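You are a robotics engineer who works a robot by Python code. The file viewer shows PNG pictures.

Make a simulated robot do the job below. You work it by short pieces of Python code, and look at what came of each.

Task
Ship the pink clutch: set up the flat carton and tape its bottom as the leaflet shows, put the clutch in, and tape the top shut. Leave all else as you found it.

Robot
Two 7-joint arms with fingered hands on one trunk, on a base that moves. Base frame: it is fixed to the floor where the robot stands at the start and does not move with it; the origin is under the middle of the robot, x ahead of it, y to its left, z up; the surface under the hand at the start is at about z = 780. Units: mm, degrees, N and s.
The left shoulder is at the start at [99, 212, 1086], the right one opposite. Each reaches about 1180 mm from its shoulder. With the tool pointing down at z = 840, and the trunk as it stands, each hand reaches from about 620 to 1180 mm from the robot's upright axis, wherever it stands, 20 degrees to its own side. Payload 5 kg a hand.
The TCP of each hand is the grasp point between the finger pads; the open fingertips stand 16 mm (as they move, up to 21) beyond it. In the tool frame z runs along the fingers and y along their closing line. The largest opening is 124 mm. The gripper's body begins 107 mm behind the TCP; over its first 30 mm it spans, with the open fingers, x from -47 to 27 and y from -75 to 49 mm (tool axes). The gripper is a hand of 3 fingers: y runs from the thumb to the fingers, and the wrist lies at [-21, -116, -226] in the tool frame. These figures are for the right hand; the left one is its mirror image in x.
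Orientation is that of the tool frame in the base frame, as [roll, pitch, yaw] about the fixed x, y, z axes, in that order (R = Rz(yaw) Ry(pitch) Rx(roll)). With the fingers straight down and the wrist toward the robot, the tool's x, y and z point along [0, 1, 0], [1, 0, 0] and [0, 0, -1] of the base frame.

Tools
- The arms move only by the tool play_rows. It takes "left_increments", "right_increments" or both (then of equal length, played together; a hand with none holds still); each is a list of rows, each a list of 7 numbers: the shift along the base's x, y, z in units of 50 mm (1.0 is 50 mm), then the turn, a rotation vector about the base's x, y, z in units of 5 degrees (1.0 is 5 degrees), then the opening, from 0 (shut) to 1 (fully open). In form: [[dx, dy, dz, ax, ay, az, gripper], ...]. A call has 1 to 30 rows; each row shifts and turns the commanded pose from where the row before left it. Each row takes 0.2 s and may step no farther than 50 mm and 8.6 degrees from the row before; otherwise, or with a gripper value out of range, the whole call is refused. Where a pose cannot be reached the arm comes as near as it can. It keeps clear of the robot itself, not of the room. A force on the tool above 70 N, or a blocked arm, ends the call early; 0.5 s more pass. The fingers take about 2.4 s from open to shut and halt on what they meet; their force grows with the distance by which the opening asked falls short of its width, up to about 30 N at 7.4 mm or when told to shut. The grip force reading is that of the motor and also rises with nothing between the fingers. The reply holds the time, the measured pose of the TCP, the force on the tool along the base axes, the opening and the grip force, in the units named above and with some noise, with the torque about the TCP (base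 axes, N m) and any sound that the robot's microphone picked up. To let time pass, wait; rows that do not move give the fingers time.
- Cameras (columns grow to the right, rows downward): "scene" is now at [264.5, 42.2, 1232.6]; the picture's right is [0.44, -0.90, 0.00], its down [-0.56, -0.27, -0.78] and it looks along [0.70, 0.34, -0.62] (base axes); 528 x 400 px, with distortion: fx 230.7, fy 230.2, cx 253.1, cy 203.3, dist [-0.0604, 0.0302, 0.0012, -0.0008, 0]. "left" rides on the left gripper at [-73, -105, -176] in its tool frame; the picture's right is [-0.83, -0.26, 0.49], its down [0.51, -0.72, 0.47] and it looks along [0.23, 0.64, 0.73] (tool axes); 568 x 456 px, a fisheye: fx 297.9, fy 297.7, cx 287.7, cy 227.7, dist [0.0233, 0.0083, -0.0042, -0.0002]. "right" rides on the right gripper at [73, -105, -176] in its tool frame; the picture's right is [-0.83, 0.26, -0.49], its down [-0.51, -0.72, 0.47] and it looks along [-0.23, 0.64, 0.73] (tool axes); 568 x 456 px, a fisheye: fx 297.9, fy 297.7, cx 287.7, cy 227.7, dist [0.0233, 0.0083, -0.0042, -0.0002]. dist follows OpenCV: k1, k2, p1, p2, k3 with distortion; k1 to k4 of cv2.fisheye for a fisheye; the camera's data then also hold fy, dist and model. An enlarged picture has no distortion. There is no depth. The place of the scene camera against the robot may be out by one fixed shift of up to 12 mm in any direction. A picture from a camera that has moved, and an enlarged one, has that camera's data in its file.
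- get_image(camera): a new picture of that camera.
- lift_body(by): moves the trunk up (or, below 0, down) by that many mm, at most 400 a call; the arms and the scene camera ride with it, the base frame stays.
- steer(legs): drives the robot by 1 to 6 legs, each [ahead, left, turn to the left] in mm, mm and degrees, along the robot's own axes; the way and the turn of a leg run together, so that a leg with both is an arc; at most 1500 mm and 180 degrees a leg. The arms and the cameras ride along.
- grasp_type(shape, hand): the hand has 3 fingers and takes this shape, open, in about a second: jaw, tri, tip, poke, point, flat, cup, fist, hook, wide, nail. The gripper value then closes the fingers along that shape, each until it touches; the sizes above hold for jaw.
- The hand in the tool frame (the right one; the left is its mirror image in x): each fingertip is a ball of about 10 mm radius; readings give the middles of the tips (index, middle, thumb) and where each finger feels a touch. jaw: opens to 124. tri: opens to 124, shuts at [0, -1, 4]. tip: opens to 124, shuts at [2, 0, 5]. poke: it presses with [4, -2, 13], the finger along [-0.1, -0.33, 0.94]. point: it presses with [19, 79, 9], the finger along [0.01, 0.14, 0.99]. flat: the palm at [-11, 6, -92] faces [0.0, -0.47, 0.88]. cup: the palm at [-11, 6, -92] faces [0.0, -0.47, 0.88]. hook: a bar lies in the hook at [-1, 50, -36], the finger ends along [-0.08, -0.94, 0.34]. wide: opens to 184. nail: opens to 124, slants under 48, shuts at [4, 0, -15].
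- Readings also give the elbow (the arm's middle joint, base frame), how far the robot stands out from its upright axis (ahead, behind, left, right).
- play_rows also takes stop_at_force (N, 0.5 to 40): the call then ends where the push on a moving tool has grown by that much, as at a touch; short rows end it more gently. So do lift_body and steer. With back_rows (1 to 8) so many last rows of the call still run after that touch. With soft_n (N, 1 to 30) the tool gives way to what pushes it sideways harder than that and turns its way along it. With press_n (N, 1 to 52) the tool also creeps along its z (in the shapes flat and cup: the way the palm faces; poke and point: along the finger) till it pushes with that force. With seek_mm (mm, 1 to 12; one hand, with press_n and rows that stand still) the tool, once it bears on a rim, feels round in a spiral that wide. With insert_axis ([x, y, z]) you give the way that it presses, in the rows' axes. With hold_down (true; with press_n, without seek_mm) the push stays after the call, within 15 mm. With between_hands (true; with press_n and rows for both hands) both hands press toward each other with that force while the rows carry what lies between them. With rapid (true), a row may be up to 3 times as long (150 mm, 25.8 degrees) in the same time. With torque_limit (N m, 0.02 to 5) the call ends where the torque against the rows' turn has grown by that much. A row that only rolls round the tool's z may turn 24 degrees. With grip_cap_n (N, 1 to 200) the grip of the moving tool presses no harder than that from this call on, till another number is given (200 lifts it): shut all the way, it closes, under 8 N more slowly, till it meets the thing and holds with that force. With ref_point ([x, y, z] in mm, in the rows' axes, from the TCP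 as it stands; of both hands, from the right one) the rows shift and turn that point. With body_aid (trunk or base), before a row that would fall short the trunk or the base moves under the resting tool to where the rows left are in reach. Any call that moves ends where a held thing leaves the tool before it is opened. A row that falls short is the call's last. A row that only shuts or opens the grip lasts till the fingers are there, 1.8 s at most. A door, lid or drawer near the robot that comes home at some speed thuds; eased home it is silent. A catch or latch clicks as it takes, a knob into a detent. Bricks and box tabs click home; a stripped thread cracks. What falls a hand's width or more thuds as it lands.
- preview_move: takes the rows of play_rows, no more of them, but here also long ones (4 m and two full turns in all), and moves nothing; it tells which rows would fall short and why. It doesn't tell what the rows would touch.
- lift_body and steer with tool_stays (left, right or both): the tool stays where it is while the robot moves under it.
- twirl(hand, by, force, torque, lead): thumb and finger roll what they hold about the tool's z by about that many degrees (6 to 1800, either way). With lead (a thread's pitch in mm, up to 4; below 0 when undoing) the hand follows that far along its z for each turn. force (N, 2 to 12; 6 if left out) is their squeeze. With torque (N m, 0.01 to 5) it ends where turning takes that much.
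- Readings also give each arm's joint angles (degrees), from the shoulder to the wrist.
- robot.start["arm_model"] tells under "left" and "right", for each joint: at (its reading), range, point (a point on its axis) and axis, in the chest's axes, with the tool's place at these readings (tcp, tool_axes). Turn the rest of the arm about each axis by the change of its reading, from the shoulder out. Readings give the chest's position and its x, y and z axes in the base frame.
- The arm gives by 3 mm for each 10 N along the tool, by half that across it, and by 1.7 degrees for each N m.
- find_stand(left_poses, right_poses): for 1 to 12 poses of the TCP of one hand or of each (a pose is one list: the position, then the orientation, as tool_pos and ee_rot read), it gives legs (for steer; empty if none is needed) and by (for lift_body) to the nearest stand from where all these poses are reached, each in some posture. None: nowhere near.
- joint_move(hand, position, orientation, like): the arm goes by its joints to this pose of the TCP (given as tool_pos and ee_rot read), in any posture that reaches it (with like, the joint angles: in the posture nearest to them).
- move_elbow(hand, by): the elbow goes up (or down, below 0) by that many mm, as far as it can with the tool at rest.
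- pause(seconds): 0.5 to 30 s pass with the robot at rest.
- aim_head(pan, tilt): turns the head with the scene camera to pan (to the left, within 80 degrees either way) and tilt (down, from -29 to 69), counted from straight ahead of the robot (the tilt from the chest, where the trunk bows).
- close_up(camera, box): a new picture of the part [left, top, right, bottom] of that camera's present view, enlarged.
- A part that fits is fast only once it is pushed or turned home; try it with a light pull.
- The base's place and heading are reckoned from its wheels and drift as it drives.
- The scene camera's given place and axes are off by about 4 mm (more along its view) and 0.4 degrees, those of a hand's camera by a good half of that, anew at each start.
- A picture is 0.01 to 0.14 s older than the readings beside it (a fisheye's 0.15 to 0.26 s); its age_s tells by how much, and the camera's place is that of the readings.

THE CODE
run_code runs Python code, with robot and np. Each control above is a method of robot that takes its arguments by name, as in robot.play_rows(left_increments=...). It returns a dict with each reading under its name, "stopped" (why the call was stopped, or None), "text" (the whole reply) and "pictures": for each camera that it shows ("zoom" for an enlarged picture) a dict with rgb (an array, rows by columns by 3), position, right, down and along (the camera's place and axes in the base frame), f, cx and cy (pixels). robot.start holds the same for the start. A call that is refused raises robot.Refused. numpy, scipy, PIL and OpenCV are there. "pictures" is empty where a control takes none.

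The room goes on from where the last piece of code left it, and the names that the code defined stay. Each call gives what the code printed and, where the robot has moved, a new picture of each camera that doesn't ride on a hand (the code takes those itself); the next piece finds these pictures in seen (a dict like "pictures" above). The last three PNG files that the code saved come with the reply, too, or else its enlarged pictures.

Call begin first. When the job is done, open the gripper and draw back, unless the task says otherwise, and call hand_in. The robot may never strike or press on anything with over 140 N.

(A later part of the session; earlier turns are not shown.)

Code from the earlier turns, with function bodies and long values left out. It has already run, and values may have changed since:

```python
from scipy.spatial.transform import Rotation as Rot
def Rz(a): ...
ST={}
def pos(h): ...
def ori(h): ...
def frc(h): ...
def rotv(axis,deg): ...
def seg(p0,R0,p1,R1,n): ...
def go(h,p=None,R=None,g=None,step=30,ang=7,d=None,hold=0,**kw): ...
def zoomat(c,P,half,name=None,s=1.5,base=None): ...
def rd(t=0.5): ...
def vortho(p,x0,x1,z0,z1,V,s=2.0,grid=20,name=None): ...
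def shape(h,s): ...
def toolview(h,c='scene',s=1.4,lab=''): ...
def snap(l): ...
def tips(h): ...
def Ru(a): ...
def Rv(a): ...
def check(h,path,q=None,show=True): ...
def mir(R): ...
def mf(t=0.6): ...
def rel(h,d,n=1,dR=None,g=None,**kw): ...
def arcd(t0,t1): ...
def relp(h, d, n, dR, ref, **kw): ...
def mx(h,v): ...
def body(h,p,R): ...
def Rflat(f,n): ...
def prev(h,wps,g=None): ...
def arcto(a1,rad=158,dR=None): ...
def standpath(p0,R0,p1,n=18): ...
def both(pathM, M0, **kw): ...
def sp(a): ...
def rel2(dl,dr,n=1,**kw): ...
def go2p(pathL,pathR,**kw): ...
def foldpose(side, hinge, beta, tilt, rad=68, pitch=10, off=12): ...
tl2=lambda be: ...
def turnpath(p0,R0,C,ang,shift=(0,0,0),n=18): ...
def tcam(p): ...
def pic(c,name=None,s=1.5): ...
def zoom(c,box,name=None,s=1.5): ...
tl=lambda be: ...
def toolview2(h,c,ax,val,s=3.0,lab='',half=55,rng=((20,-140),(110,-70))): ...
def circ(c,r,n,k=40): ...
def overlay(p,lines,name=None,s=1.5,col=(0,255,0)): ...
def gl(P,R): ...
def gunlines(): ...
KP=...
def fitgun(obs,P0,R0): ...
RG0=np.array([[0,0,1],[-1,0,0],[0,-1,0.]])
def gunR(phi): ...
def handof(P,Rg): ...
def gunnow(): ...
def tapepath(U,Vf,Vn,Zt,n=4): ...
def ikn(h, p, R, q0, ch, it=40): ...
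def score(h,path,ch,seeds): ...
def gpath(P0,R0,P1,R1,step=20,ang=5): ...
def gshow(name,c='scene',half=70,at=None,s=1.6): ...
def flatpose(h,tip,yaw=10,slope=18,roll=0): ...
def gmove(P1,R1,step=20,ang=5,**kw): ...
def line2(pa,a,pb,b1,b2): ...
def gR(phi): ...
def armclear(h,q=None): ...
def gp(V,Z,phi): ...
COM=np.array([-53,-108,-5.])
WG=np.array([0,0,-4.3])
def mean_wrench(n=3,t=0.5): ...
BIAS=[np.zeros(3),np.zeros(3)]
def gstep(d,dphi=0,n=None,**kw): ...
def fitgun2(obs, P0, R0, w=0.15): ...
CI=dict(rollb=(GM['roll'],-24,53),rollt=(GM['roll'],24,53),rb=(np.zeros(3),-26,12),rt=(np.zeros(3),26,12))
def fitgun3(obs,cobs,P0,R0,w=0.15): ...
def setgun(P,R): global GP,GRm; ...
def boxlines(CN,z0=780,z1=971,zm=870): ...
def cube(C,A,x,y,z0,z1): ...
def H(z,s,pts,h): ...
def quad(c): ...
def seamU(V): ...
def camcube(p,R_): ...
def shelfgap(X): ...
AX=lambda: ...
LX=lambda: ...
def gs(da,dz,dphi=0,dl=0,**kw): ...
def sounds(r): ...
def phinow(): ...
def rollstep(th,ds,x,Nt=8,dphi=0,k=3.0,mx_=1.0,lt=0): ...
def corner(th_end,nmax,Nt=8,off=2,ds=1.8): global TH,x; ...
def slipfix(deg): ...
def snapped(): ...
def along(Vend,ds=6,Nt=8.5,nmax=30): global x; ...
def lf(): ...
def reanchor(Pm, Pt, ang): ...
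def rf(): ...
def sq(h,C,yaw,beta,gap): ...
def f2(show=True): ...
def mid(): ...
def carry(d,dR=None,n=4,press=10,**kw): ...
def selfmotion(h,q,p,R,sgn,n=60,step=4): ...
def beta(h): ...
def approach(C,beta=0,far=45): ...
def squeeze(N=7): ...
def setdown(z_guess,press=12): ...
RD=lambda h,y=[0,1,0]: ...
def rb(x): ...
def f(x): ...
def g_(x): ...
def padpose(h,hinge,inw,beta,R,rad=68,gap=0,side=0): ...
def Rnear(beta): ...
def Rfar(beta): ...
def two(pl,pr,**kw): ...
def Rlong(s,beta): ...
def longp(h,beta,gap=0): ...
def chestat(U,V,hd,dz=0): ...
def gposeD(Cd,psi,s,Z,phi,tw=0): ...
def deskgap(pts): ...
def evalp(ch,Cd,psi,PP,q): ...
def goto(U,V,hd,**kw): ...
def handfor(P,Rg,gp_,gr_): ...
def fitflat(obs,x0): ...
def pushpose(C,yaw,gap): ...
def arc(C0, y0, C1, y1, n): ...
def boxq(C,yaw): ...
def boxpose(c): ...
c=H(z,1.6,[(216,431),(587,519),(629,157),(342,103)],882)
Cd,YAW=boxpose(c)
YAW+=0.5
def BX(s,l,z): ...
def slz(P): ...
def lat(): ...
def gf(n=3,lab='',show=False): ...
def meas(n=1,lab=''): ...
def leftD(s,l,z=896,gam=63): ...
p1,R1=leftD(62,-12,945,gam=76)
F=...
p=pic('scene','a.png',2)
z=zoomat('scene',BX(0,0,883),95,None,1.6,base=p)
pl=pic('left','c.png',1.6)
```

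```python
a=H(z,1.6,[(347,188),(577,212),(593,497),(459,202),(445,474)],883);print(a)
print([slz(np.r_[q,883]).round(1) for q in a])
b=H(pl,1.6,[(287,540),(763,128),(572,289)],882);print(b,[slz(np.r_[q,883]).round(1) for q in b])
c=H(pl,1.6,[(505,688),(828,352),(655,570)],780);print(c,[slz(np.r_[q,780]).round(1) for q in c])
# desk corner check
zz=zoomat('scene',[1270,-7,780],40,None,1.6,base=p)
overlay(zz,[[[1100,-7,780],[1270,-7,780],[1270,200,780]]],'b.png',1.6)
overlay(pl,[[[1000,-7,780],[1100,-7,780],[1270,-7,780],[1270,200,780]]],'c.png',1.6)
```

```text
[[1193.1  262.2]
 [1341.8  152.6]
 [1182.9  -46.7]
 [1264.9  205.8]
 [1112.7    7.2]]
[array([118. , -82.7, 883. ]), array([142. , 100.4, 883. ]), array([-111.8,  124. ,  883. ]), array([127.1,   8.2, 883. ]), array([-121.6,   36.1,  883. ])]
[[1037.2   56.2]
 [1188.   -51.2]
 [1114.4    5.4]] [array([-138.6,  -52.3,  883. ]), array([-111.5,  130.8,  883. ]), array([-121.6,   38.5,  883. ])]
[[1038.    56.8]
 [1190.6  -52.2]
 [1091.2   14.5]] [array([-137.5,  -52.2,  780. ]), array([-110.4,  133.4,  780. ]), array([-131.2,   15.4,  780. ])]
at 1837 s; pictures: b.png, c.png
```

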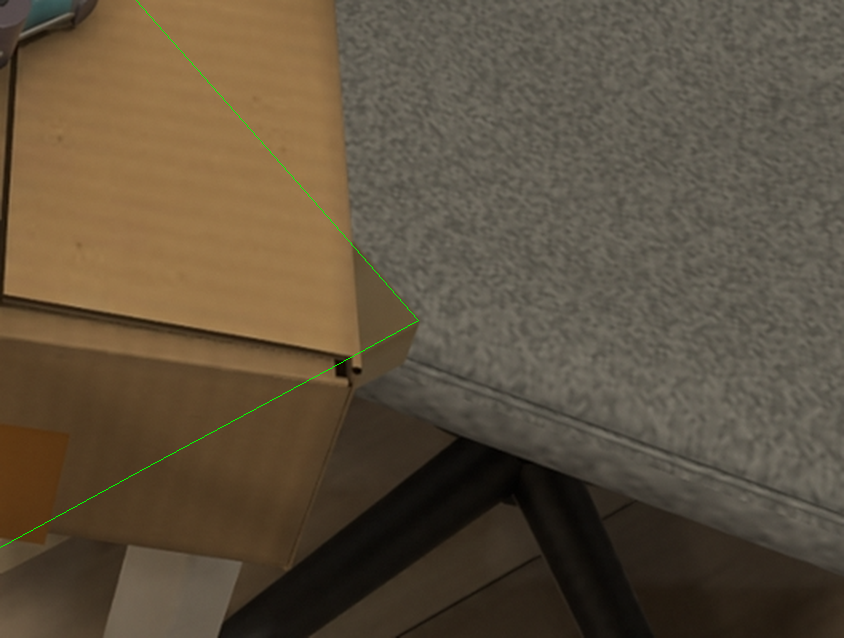

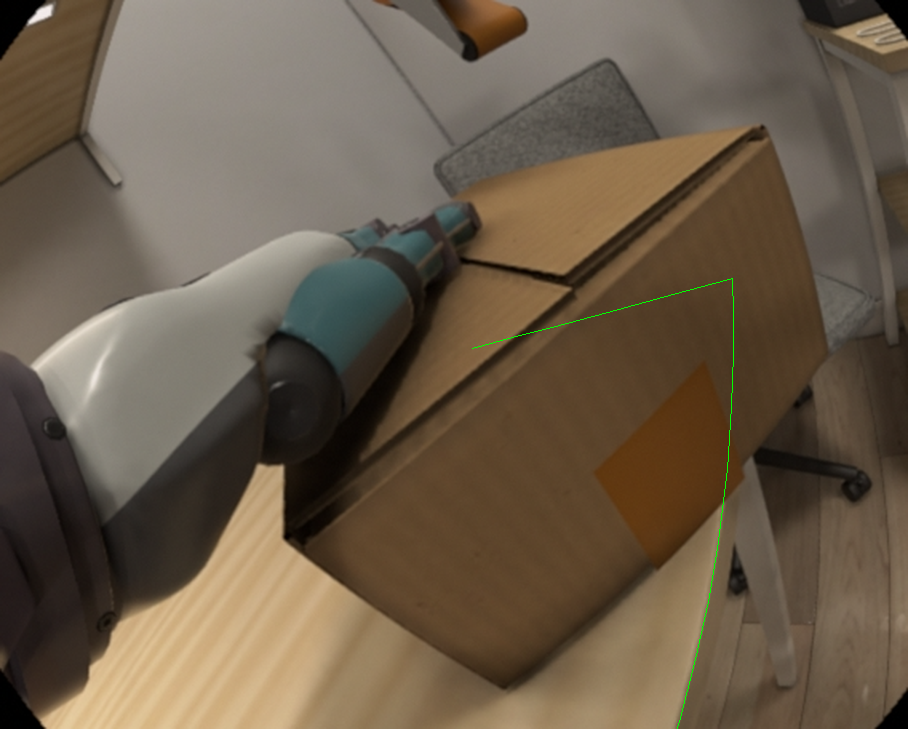

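```python
Cd=np.array([1189.3,105.8]);YAW=-37.0
overlay(z,boxlines(boxq(Cd,YAW),780,883,883)+[[BX(-130,0,883),BX(130,0,883)]],'a.png',1.6)
P,R=gunnow();print(P,R.round(2),phinow(),[slz(t).round() for t in tips('left')])
pr=pic('right');overlay(pr,gl(P,R),'b.png',1.6)
zg=zoomat('scene',P+R@[-30,-100,0],75,None,base=p);overlay(zg,gl(P,R),'c.png',1.6)
print(RG0)
```

```text
[1368.3   96.7  980. ] [[-0.6  0.2  0.8]
 [-0.8  0.3 -0.6]
 [-0.3 -0.9  0. ]] -19.748193403382658 [array([ 38.,  -5., 892.]), array([ 62., -30., 892.]), array([-29.,  10., 896.])]
[[ 0.  0.  1.]
 [-1.  0.  0.]
 [ 0. -1.  0.]]
at 1837 s; pictures: a.png, b.png, c.png
```

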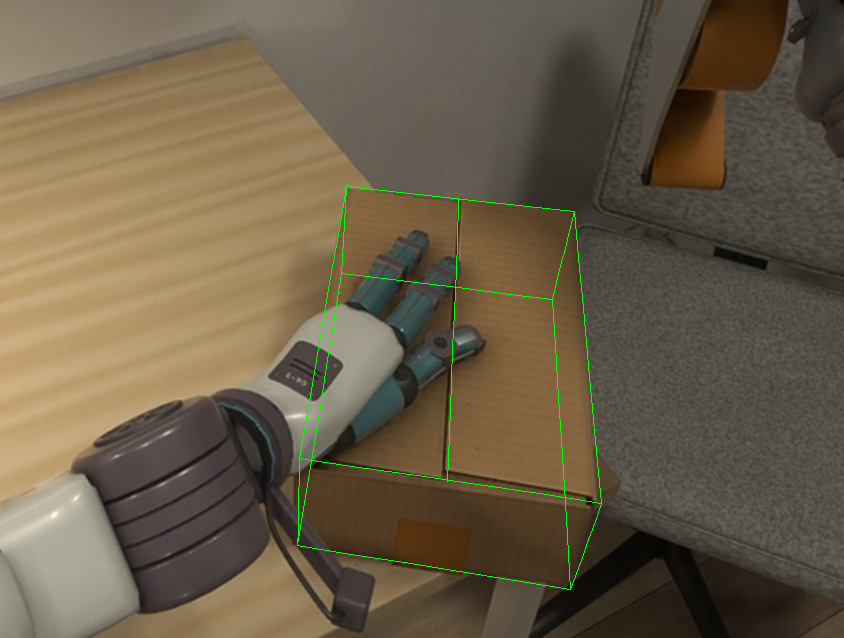

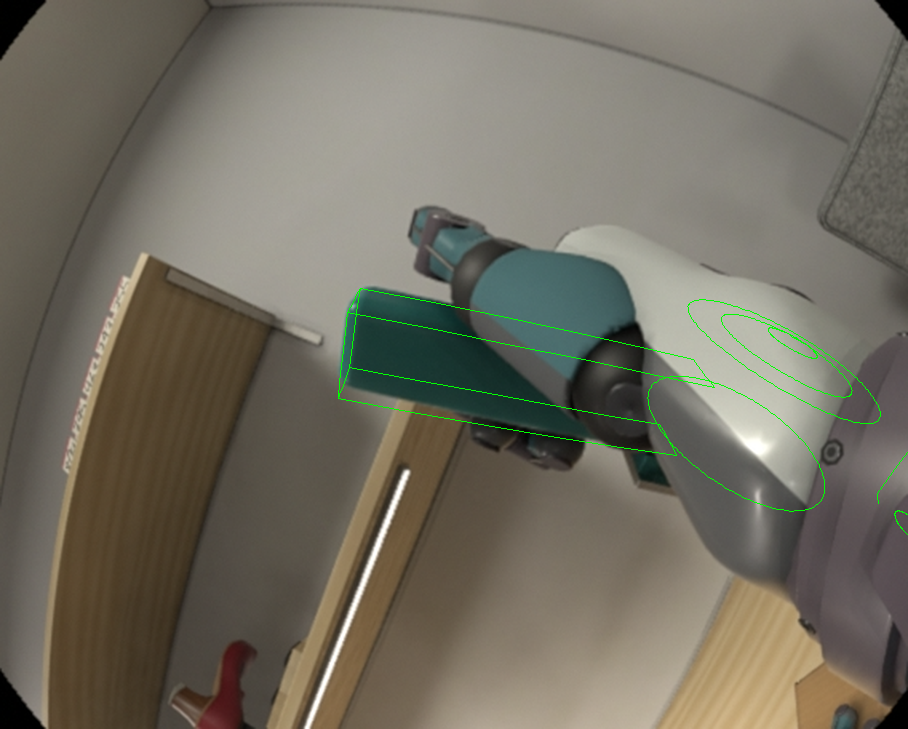

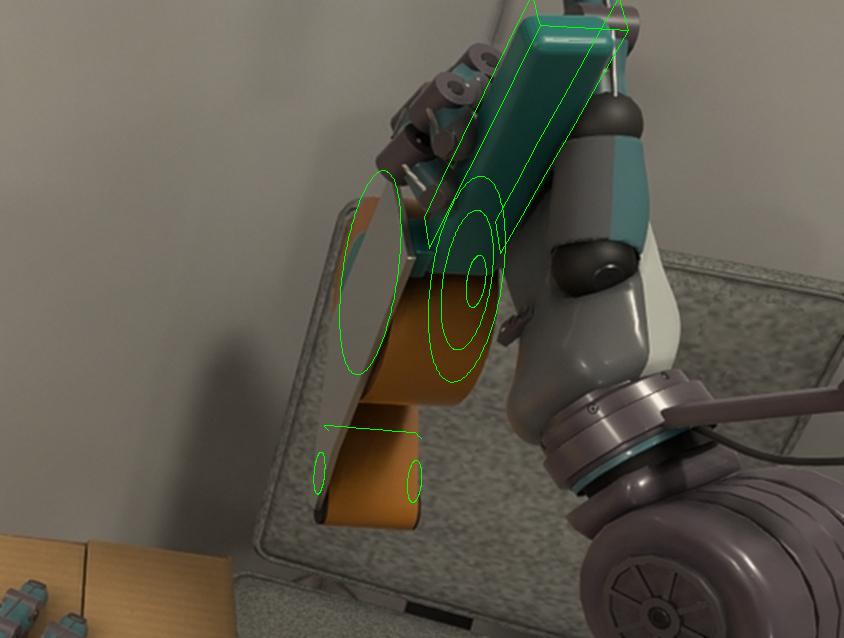

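```python
zl=zoomat('left',P+R@[-20,-20,0],70,None,base=pl);overlay(zl,gl(P,R),'a.png',1.6)
zg2=zoomat('scene',P+R@[-20,-40,0],35,None,base=p);overlay(zg2,gl(P,R),'b.png',1.6)
zg3=zoomat('scene',P+R@[-34,-250,0],35,None,base=p);overlay(zg3,gl(P,R),'c.png',1.6)
```

```text
at 1837 s; pictures: a.png, b.png, c.png
```

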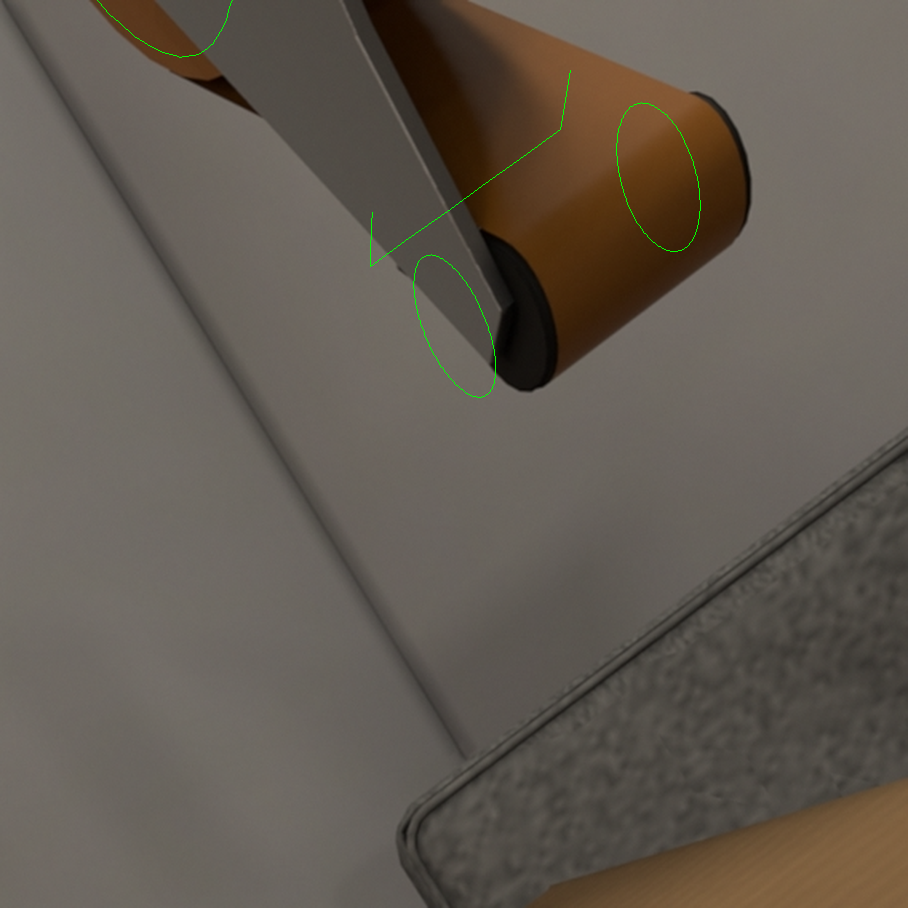

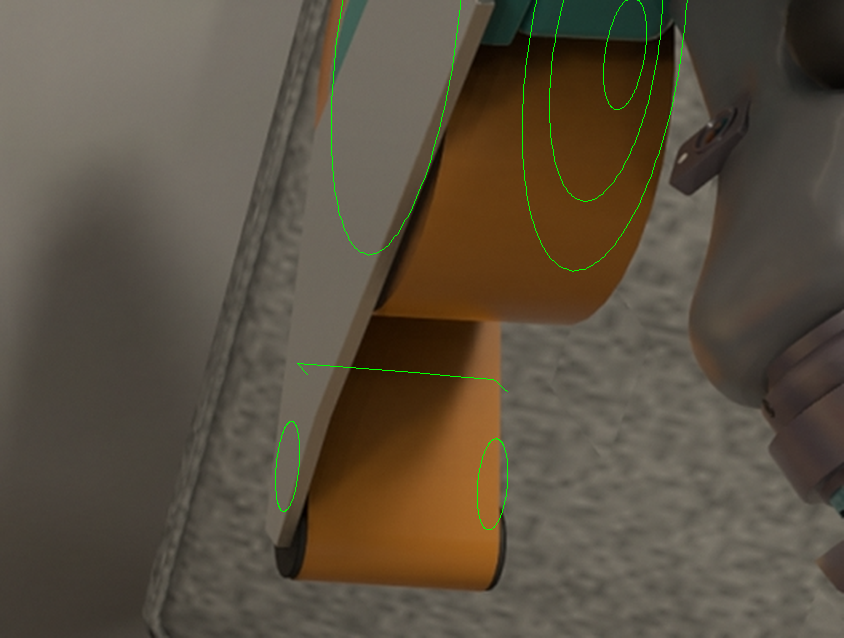

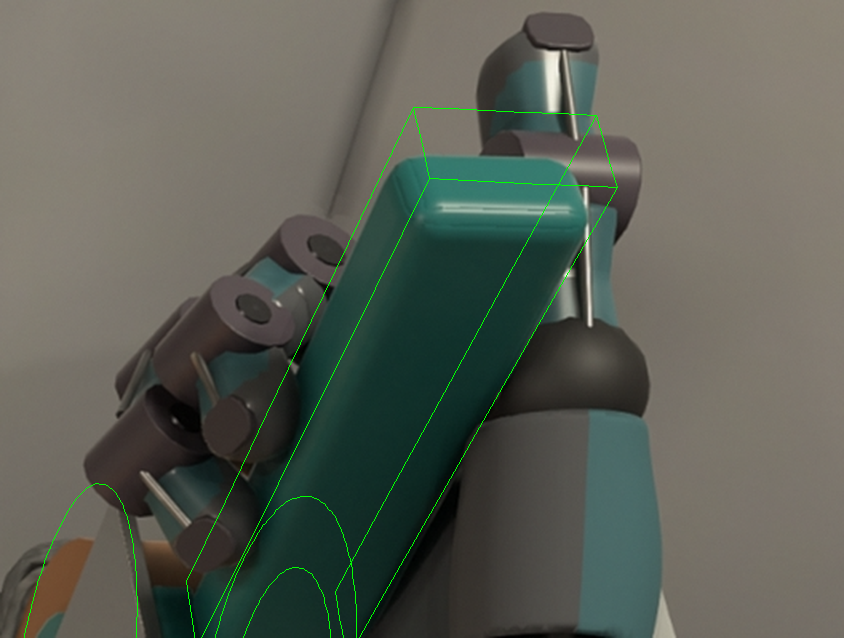

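```python
obs=[(zg3,'butt',491/1.6,192/1.6),(pr,'butt',348/1.6,342/1.6)]
cobs=[(zl,'rb',1.6,[(483,230),(520,255),(548,310),(556,350),(545,385),(527,391),(505,380)]),
(zl,'rt',1.6,[(695,92),(725,110),(747,160),(750,200),(738,236)]),
(zg2,'rb',1.6,[(290,579),(279,565),(306,520),(304,560)]),
(zg2,'rt',1.6,[(505,520),(506,550),(497,585),(488,590)]),
(zg2,'rollt',1.6,[(590,318),(620,290),(650,220),(670,120)])]
P0_,R0_=P,R
G=P+R@[-34.5,-215,0];D=rotv(R[:,2],0)
Pn,Rn=fitgun3(obs,cobs,P+R@[8,6,0],R,w=0.1)
print(Pn,Pn-P,R.T@(Pn-P),np.degrees(Rot.from_matrix(R.T@Rn).as_rotvec()))
overlay(zl,gl(Pn,Rn),'a.png',1.6);overlay(zg,gl(Pn,Rn),'b.png',1.6);overlay(pr,gl(Pn,Rn),'c.png',1.6)
```

```text
resid [4.5 3.1] [1.3 0.2 0.2 0.1 0.1 0.3 0.3 0.1 0.2 0.6 0.7 0.6 0.8 0.9 1.1 0.8 0.7 0.8 0.1 0.9 1.  0.7 0.5 0.8] shift [-2.3 -0.8  3.6] turn [-2.9  1.   5.8]
[1356.2   82.6  973.5] [-12.1 -14.1  -6.6] [19.7 -0.1 -1.6] [-1.1 -5.8 -2.9]
at 1837 s; pictures: a.png, b.png, c.png
```

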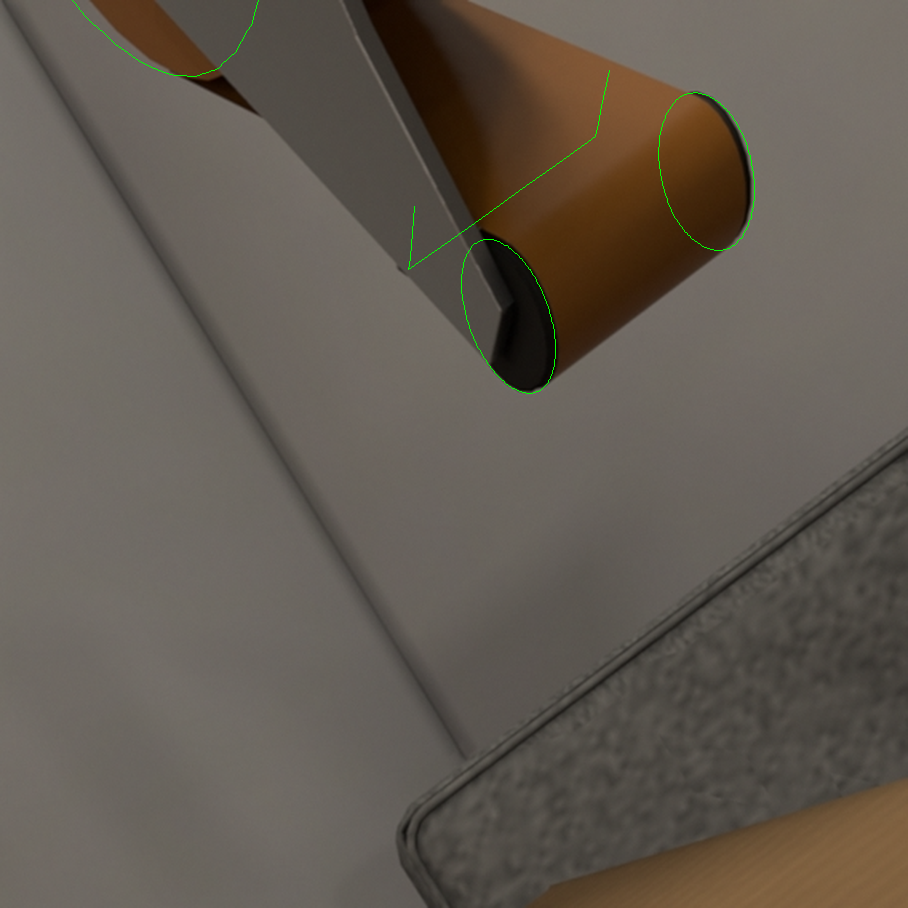

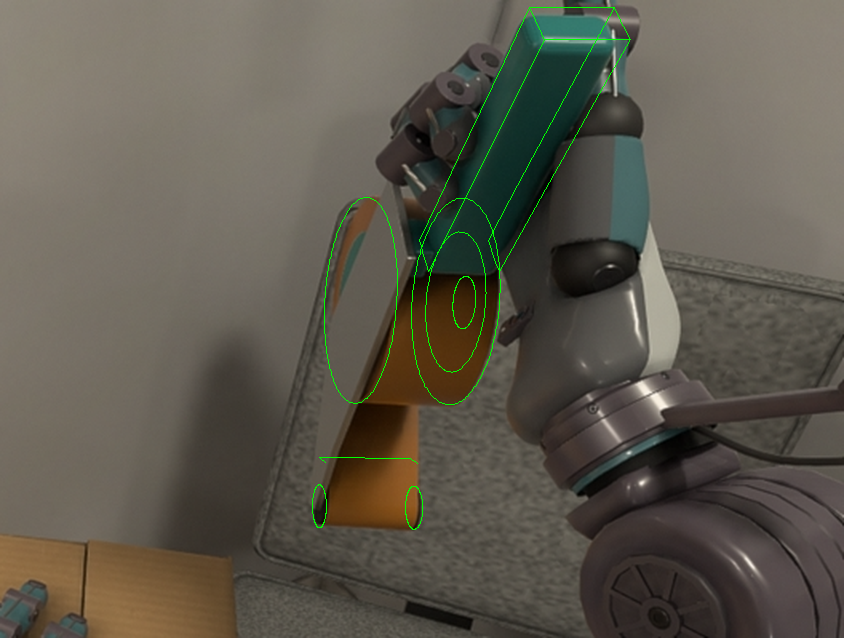

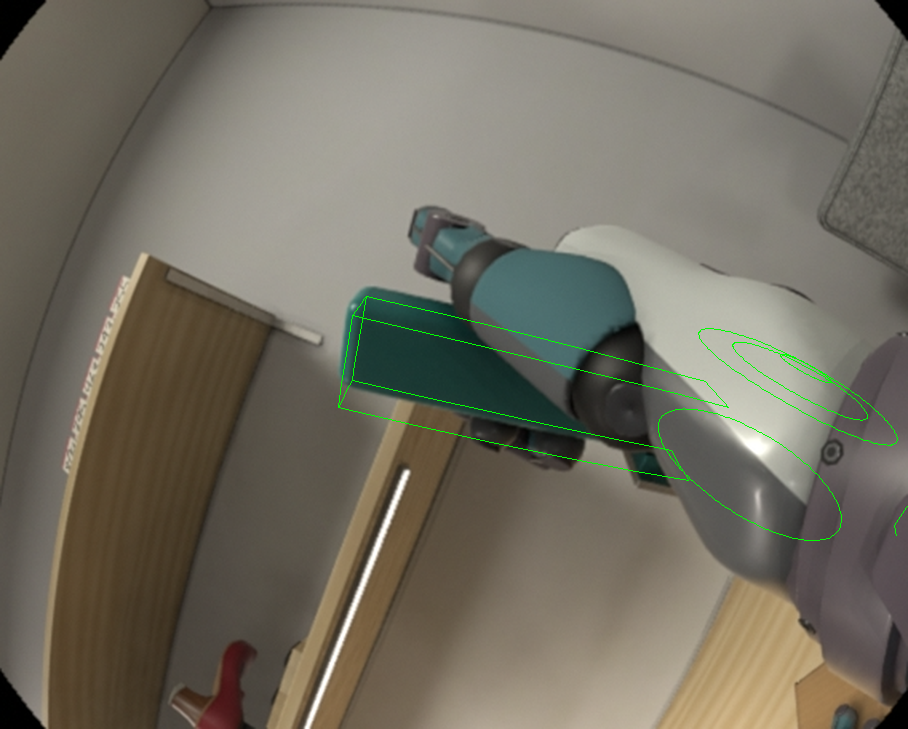

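```python
setgun(Pn,Rn)
r=rel('left',[0,0,8],4);print(frc('left'),[slz(t).round() for t in tips('left')])
r=rel('left',LX()*19,5);print(frc('left'),[slz(t).round() for t in tips('left')])
p=pic('scene');z=zoomat('scene',BX(0,0,883),95,None,1.6,base=p)
overlay(z,boxlines(boxq(Cd,YAW),780,883,883)+[[BX(-130,0,883),BX(130,0,883)]],'a.png',1.6)
```

```text
GP [-203.3   -1.4 -156.5] GR [[0.02, -0.94, 0.34], [-0.89, 0.14, 0.44], [-0.46, -0.31, -0.83]]
   >> left_touch: [[-18.0, 113.5, -21.9], [14.7, 126.7, -16.2], [-49.4, 64.8, -48.6]]
   >> right_touch: [[11.3, -5.5, -50.2], [-11.7, -5.5, -59.1], [33.0, -2.6, -80.4]]
   >> left joints allow a turn about the tool's z of: [50.0, -130.0]
[ 0.7  3.  13.3] [array([ 39.,  -6., 892.]), array([ 62., -30., 891.]), array([-26.,   7., 901.])]
   >> left_touch: [[-20.2, 118.3, -24.7], [14.8, 127.9, -17.5], [-49.5, 63.1, -51.2]]
   >> right_touch: [[11.1, -6.2, -49.9], [-11.9, -6.0, -59.5], [32.7, -3.5, -79.8]]
   >> left joints allow a turn about the tool's z of: [60.0, -120.0]
[-4.1  2.2 11.2] [array([ 40.,  10., 893.]), array([ 63., -14., 892.]), array([-26.,  24., 900.])]
at 1840 s; pictures: scene, a.png
```

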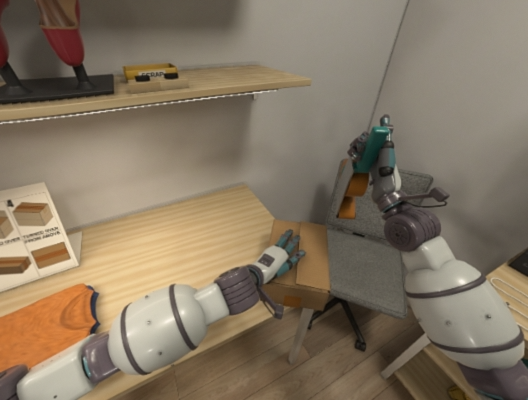

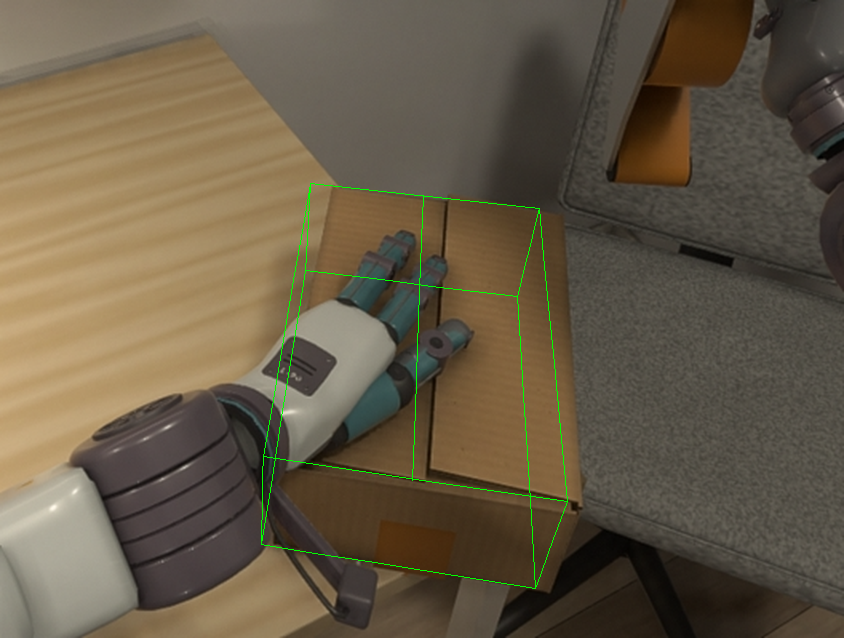

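```python
r=rel('left',-LX()*21,6,quiet=True);print(frc('left'),[slz(t).round() for t in tips('left')])
for i in range(8):
    r=rel('left',[0,0,3],2,quiet=True);rd(0.5);print(frc('left'),[slz(t).round() for t in tips('left')])
    if frc('left')[2]<2.0:break
p=pic('scene');z=zoomat('scene',BX(0,0,883),95,None,1.6,base=p)
overlay(z,boxlines(boxq(Cd,YAW),780,883,883)+[[BX(-130,0,883),BX(130,0,883)]],'a.png',1.6)
pl=pic('left','b.png',1.6)
```

```text
[ 4.5 -2.8 11.9] [array([ 38.,  -1., 892.]), array([ 63., -23., 892.]), array([-27.,   9., 900.])]
[ 0.9 -2.3  7.9] [array([ 37.,  -6., 894.]), array([ 62., -30., 891.]), array([-28.,   7., 899.])]
[ 1.2 -0.8  5.4] [array([ 39.,  -6., 893.]), array([ 63., -29., 890.]), array([-26.,   8., 899.])]
[ 0.  -1.   4.4] [array([ 38.,  -5., 897.]), array([ 62., -28., 894.]), array([-25.,   6., 904.])]
[-1.1 -1.2  2.1] [array([ 40.,  -6., 897.]), array([ 63., -31., 894.]), array([-26.,   7., 903.])]
[-0.1  0.1  1.6] [array([ 41.,  -6., 899.]), array([ 64., -31., 897.]), array([-24.,   7., 904.])]
at 1848 s; pictures: scene, a.png, b.png
```

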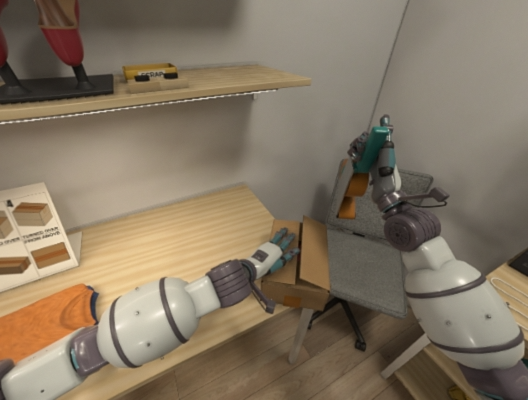

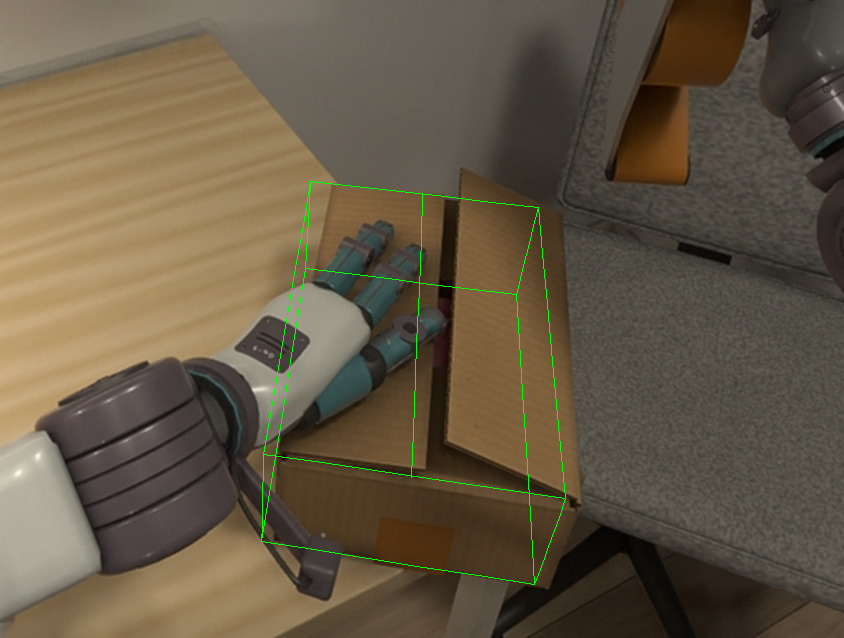

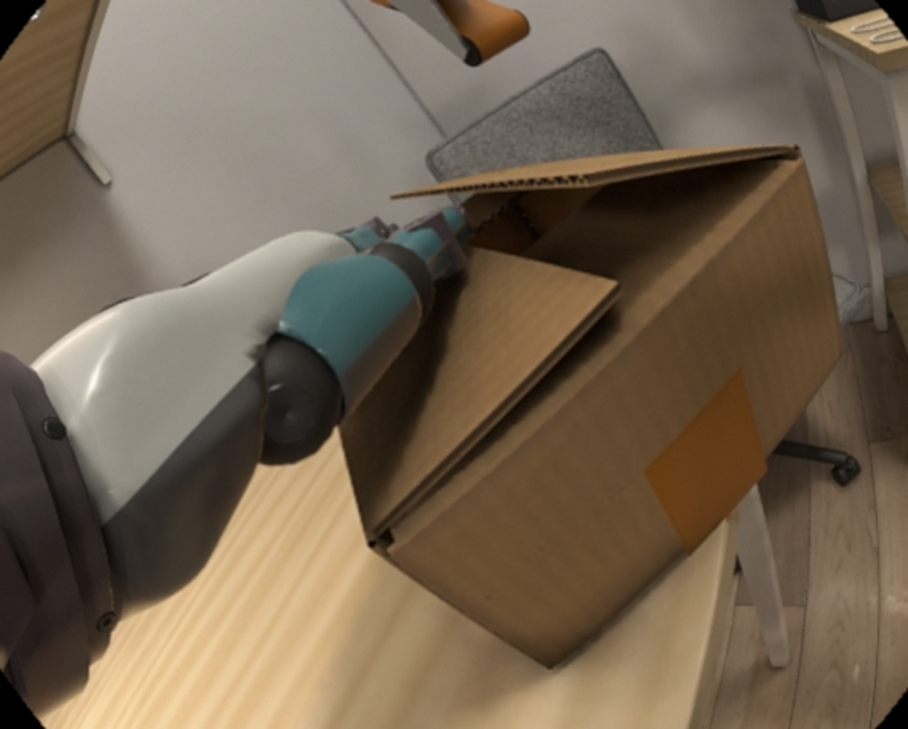

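```python
b=H(pl,1.6,[(372,545),(797,150)],882);c=H(pl,1.6,[(552,667),(842,350)],780);a=H(z,1.6,[(331,187),(563,212),(580,502)],882)
for q in (a,b,c):print(q,[slz(np.r_[x_,0])[:2].round(1) for x_ in q])
r=rel('left',[0,0,42],8,quiet=True);print(frc('left'),[slz(t).round() for t in tips('left')])
p=pic('scene');z=zoomat('scene',BX(0,0,883),95,'a.png',1.6,base=p)
pl=pic('left','b.png',1.6)
```

```text
[[1206.   251.7]
 [1354.7  141.1]
 [1191.5  -57.4]] [array([126.6, -74.5]), array([127.7, 110.8]), array([-129.,  100.])]
[[1047.4   51. ]
 [1194.9  -61.2]] [array([-129.2,  -80.4]), array([-130.,  105.])]
[[1048.    50.1]
 [1199.6  -62.8]] [array([-129.6,  -79.3]), array([-128.5,  109.7])]
[-0.6  0.5  0.4] [array([ 39.,  -8., 932.]), array([ 64., -32., 937.]), array([-24.,   5., 945.])]
at 1850 s; pictures: scene, a.png, b.png
```

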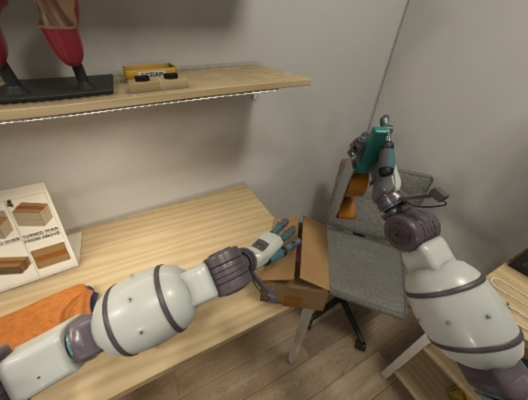

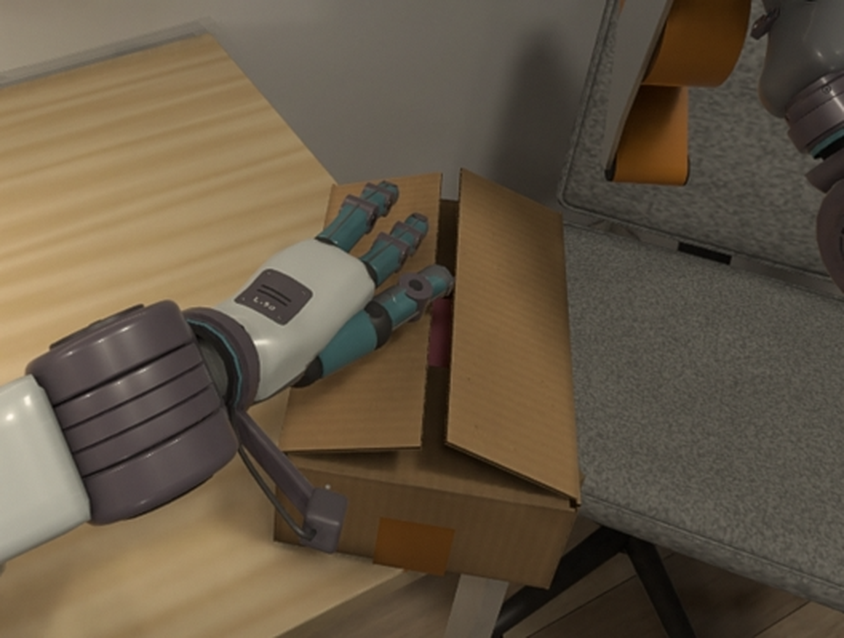

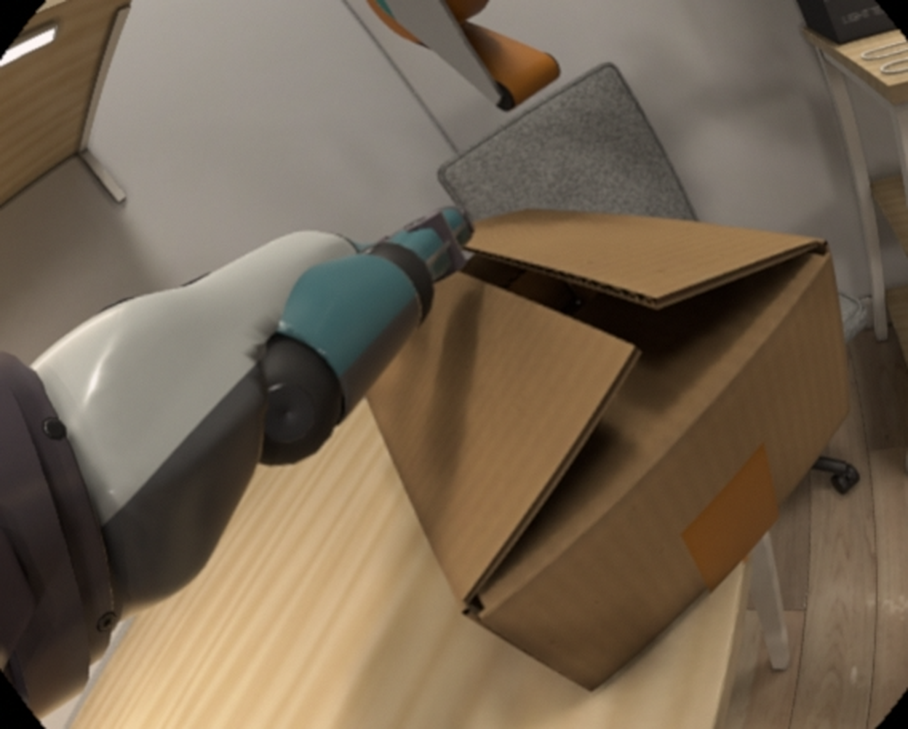

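```python
Cd=np.array([1200.1,97.7]);YAW=-37.0
r=rel('left',[0,0,12],3,quiet=True)
ti=slz(tips('left')[0]);print(ti)
r=rel('left',LX()*(30-ti[1])+AX()*(32-ti[0]),8,quiet=True);print(frc('left'),[slz(t).round() for t in tips('left')])
for i in range(6):
    r=rel('left',[0,0,-8]-LX()*(2.2 if i>0 else 0),3,quiet=True);print(frc('left'),[slz(t).round() for t in tips('left')])
p=pic('scene');z=zoomat('scene',BX(0,0,883),95,None,1.6,base=p)
overlay(z,boxlines(boxq(Cd,YAW),780,883,883)+[[BX(-130,0,883),BX(130,0,883)]],'a.png',1.6)
pl=pic('left','b.png',1.6)
```

```text
[ 40.2 -19.9 944. ]
[ 1.2 -0.  -0.2] [array([ 30.,  30., 946.]), array([ 55.,   6., 951.]), array([-33.,  44., 959.])]
[0.8 0.5 0.2] [array([ 29.,  29., 937.]), array([ 53.,   5., 942.]), array([-34.,  43., 950.])]
[-0.4 -0.6 -0.2] [array([ 28.,  25., 924.]), array([ 55.,   2., 933.]), array([-33.,  39., 941.])]
[ 0.3 -0.4  0.4] [array([ 32.,  26., 923.]), array([ 55.,   2., 927.]), array([-32.,  39., 935.])]
[ 0.9 -1.   2. ] [array([ 32.,  25., 921.]), array([ 56.,   2., 920.]), array([-32.,  38., 926.])]
[1.2 0.2 3.1] [array([ 32.,  23., 911.]), array([ 57.,  -2., 910.]), array([-33.,  35., 917.])]
[ 2.1 -0.7  4. ] [array([ 32.,  19., 906.]), array([ 57.,  -5., 903.]), array([-32.,  32., 911.])]
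at 1860 s; pictures: scene, a.png, b.png
```

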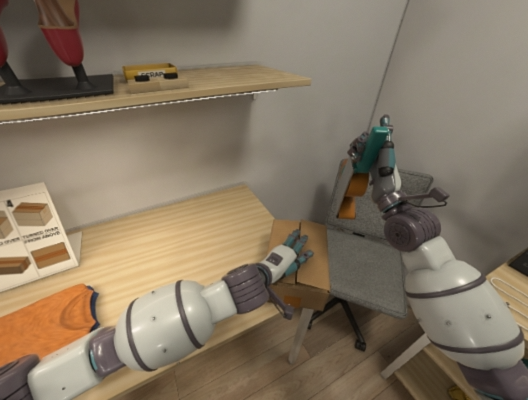

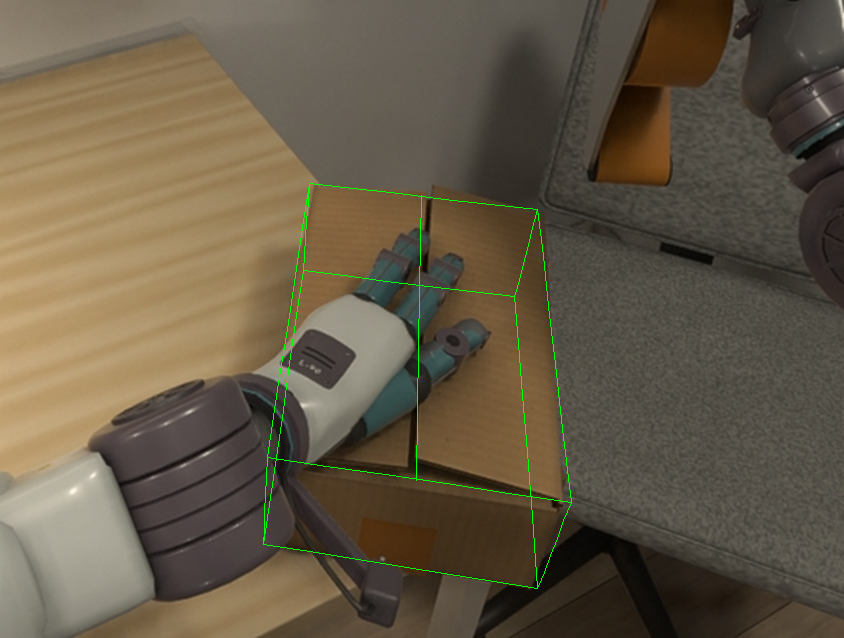

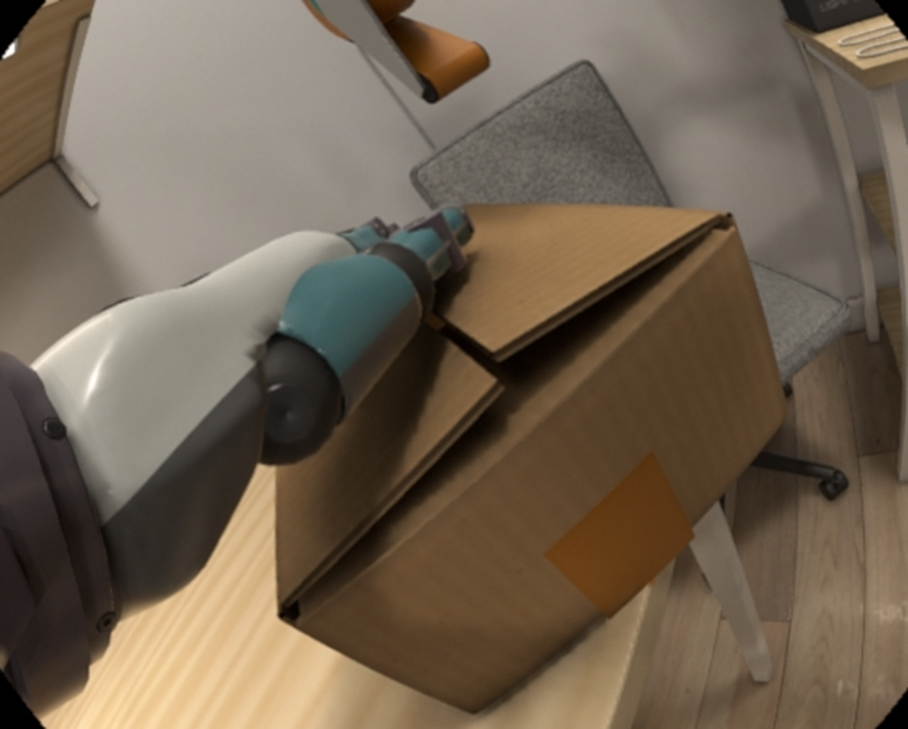

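```python
for i in range(12):
    r=rel('left',[0,0,-3.5]-LX()*(1.2 if i<4 else 0),2,quiet=True);rd(0.5);print(frc('left'),[slz(t).round() for t in tips('left')])
    if frc('left')[2]>17.5:break
p=pic('scene');z=zoomat('scene',BX(0,0,883),95,None,1.6,base=p)
overlay(z,boxlines(boxq(Cd,YAW),780,883,883)+[[BX(-130,0,883),BX(130,0,883)]],'a.png',1.6)
pl=pic('left','b.png',1.6)
```

```text
[ 1.5 -0.8  3.1] [array([ 31.,  18., 903.]), array([ 56.,  -6., 900.]), array([-34.,  31., 907.])]
[ 1.8 -0.9  4.8] [array([ 29.,  19., 894.]), array([ 54.,  -5., 897.]), array([-35.,  32., 904.])]
[-0.2 -1.4  5.4] [array([ 31.,  18., 899.]), array([ 55.,  -7., 894.]), array([-34.,  29., 901.])]
[ 1.9 -0.6  6.1] [array([ 31.,  15., 893.]), array([ 54., -10., 892.]), array([-33.,  27., 899.])]
[2.7 0.2 7.9] [array([ 32.,  17., 892.]), array([ 57.,  -8., 892.]), array([-33.,  28., 896.])]
[ 1.8 -0.3 11.8] [array([ 29.,  17., 892.]), array([ 54.,  -7., 891.]), array([-35.,  28., 895.])]
[ 2.5  0.5 16.1] [array([ 30.,  15., 891.]), array([ 54.,  -9., 891.]), array([-35.,  26., 894.])]
[ 3.7  1.7 18.7] [array([ 29.,  15., 892.]), array([ 54.,  -9., 892.]), array([-36.,  27., 895.])]
at 1871 s; pictures: scene, a.png, b.png
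```

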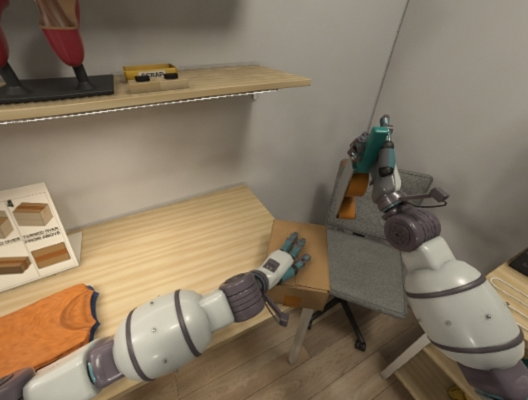

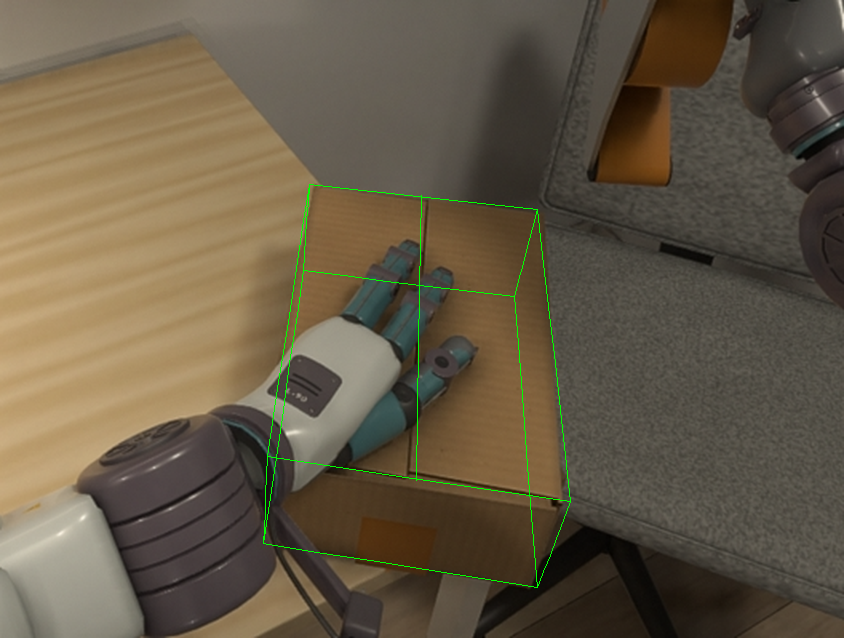

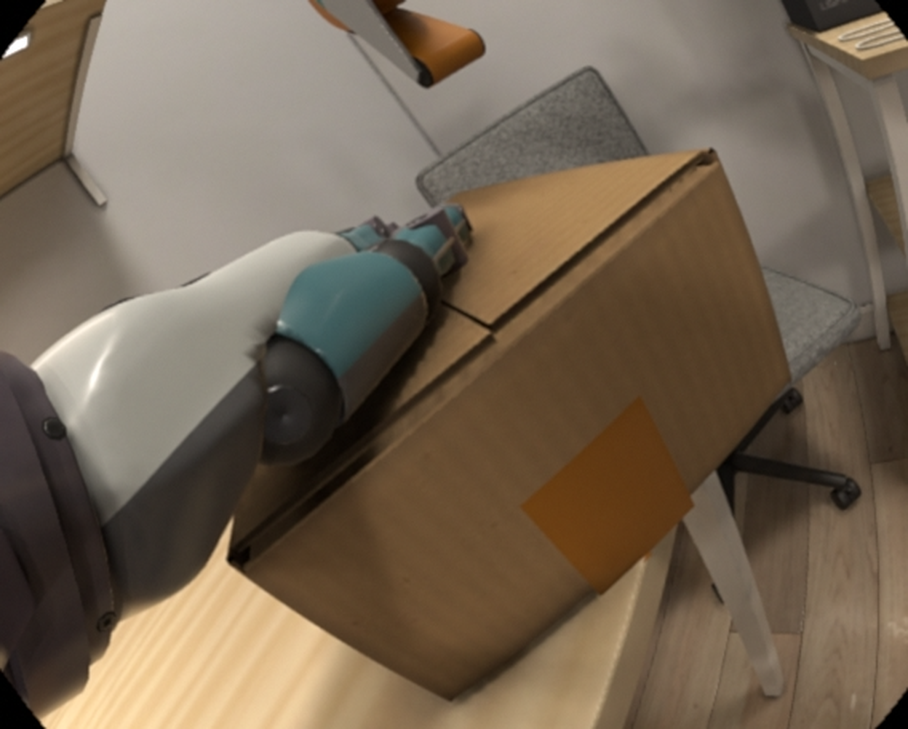

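```python
a=H(z,1.6,[(314,187),(544,213),(561,503),(427,200),(409,473)],883);b=H(pl,1.6,[(230,560),(713,150),(493,333)],883);c=H(pl,1.6,[(452,700),(791,385)],780)
for q in (a,b,c):print(q.round(1).tolist(),[slz(np.r_[x_,0])[:2].round(1) for x_ in q])
sn=(a[4]+b[2])/2;sf=a[3];YAW=float(np.degrees(np.arctan2(*(sf-sn)[::-1]))-90);print(YAW,(sn+sf)/2)
Cd=(b[0]+b[1]+a[0]+a[1])/4;print(Cd,[slz(np.r_[x_,0])[:2].round(1) for x_ in list(a)+list(b)+list(c)])
P,R=gunnow()
def gpS(s,Z,phi,l=0): return BX(s,l,Z),gR(phi)
WP=[(P,R),gpS(190,990,-10,40),gpS(200,930,50),gpS(165,840,86),gpS(142,840,86),gpS(142,880,86),gpS(130,895,3),gpS(0,895,3),gpS(-130,895,3)]
q=np.array(ST['right_joint angles'])
for A,B in zip(WP[:-1],WP[1:]):
    path=gpath(*A,*B);q,e,m=check('right',path,q);print('   hand',slz(path[-1][0]).round(),'camgap',round(min(shelfgap(camcube(*x_)) for x_ in path)))
```

```text
[[1206.2, 251.1], [1352.7, 140.1], [1189.8, -58.3], [1279.1, 195.5], [1120.9, -0.0]] [array([126.1, -87.5]), array([125.7,  96.3]), array([-130.8,   85.7]), array([125.6,   4.2]), array([-125.7,   -4.4])]
[[1046.2, 48.9], [1192.2, -60.0], [1119.0, -3.2]] [array([-131.6,  -93.6]), array([-130.7,   88.7]), array([-129.4,   -4. ])]
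[[1046.5, 51.4], [1191.0, -60.2]] [array([-129.4,  -94.8]), array([-131.6,   87.7])]
-38.90701327908913 [1199.5   96.9]
[1199.3   95. ] [array([125.7, -92.7]), array([131.4,  91. ]), array([-125.3,   88.9]), array([128.3,  -1. ]), array([-123.2,   -1.3]), array([-132. ,  -90.2]), array([-125.1,   91.9]), array([-126.9,   -0.8]), array([-129.9,  -91.5]), array([-126.,   91.])]
check right err 0.0 margin 23 q [ 46.  14.   8. 109.  25. -24.  94.] elbow [1179. -283.  859.]
   hand [ 216.  -20. 1238.] camgap 259
check right err 0.0 margin 33 q [ 71.  10.  11.  68.  18. -65. 109.] elbow [1193. -119.  981.]
   hand [ 428.  -60. 1031.] camgap 135
check right err 0.2 margin 17 q [ 86.  13.  12.  19.  19. -66. 109.] elbow [1230.  -69. 1089.]
   hand [409. -60. 788.] camgap 190
check right err 0.1 margin 27 q [ 78.  11.  12.  36.  19. -74. 113.] elbow [1210.  -94. 1025.]
   hand [386. -60. 788.] camgap 353
check right err 0.0 margin 34 q [ 77.  11.  12.  41.  19. -79. 115.] elbow [1208.  -95. 1022.]
   hand [386. -60. 828.] camgap 320
check right err 0.1 margin 30 q [ 42.   7.   7. 108.  17. -30. 100.] elbow [1116. -297.  833.]
   hand [ 211.  -60. 1131.] camgap 165
check right err 0.0 margin 18 q [ 29.   1.   7. 126.  12. -35. 100.] elbow [1039. -377.  801.]
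   hand [  81.  -60. 1131.] camgap 270
check right err 6.7 margin 4 q [ 16.  -5.   3. 140.   8. -34.  98.] elbow [ 958. -473.  797.]
   hand [ -49.  -60. 1131.] camgap 363
at 1871 s; pictures: none, as the robot has not moved
```

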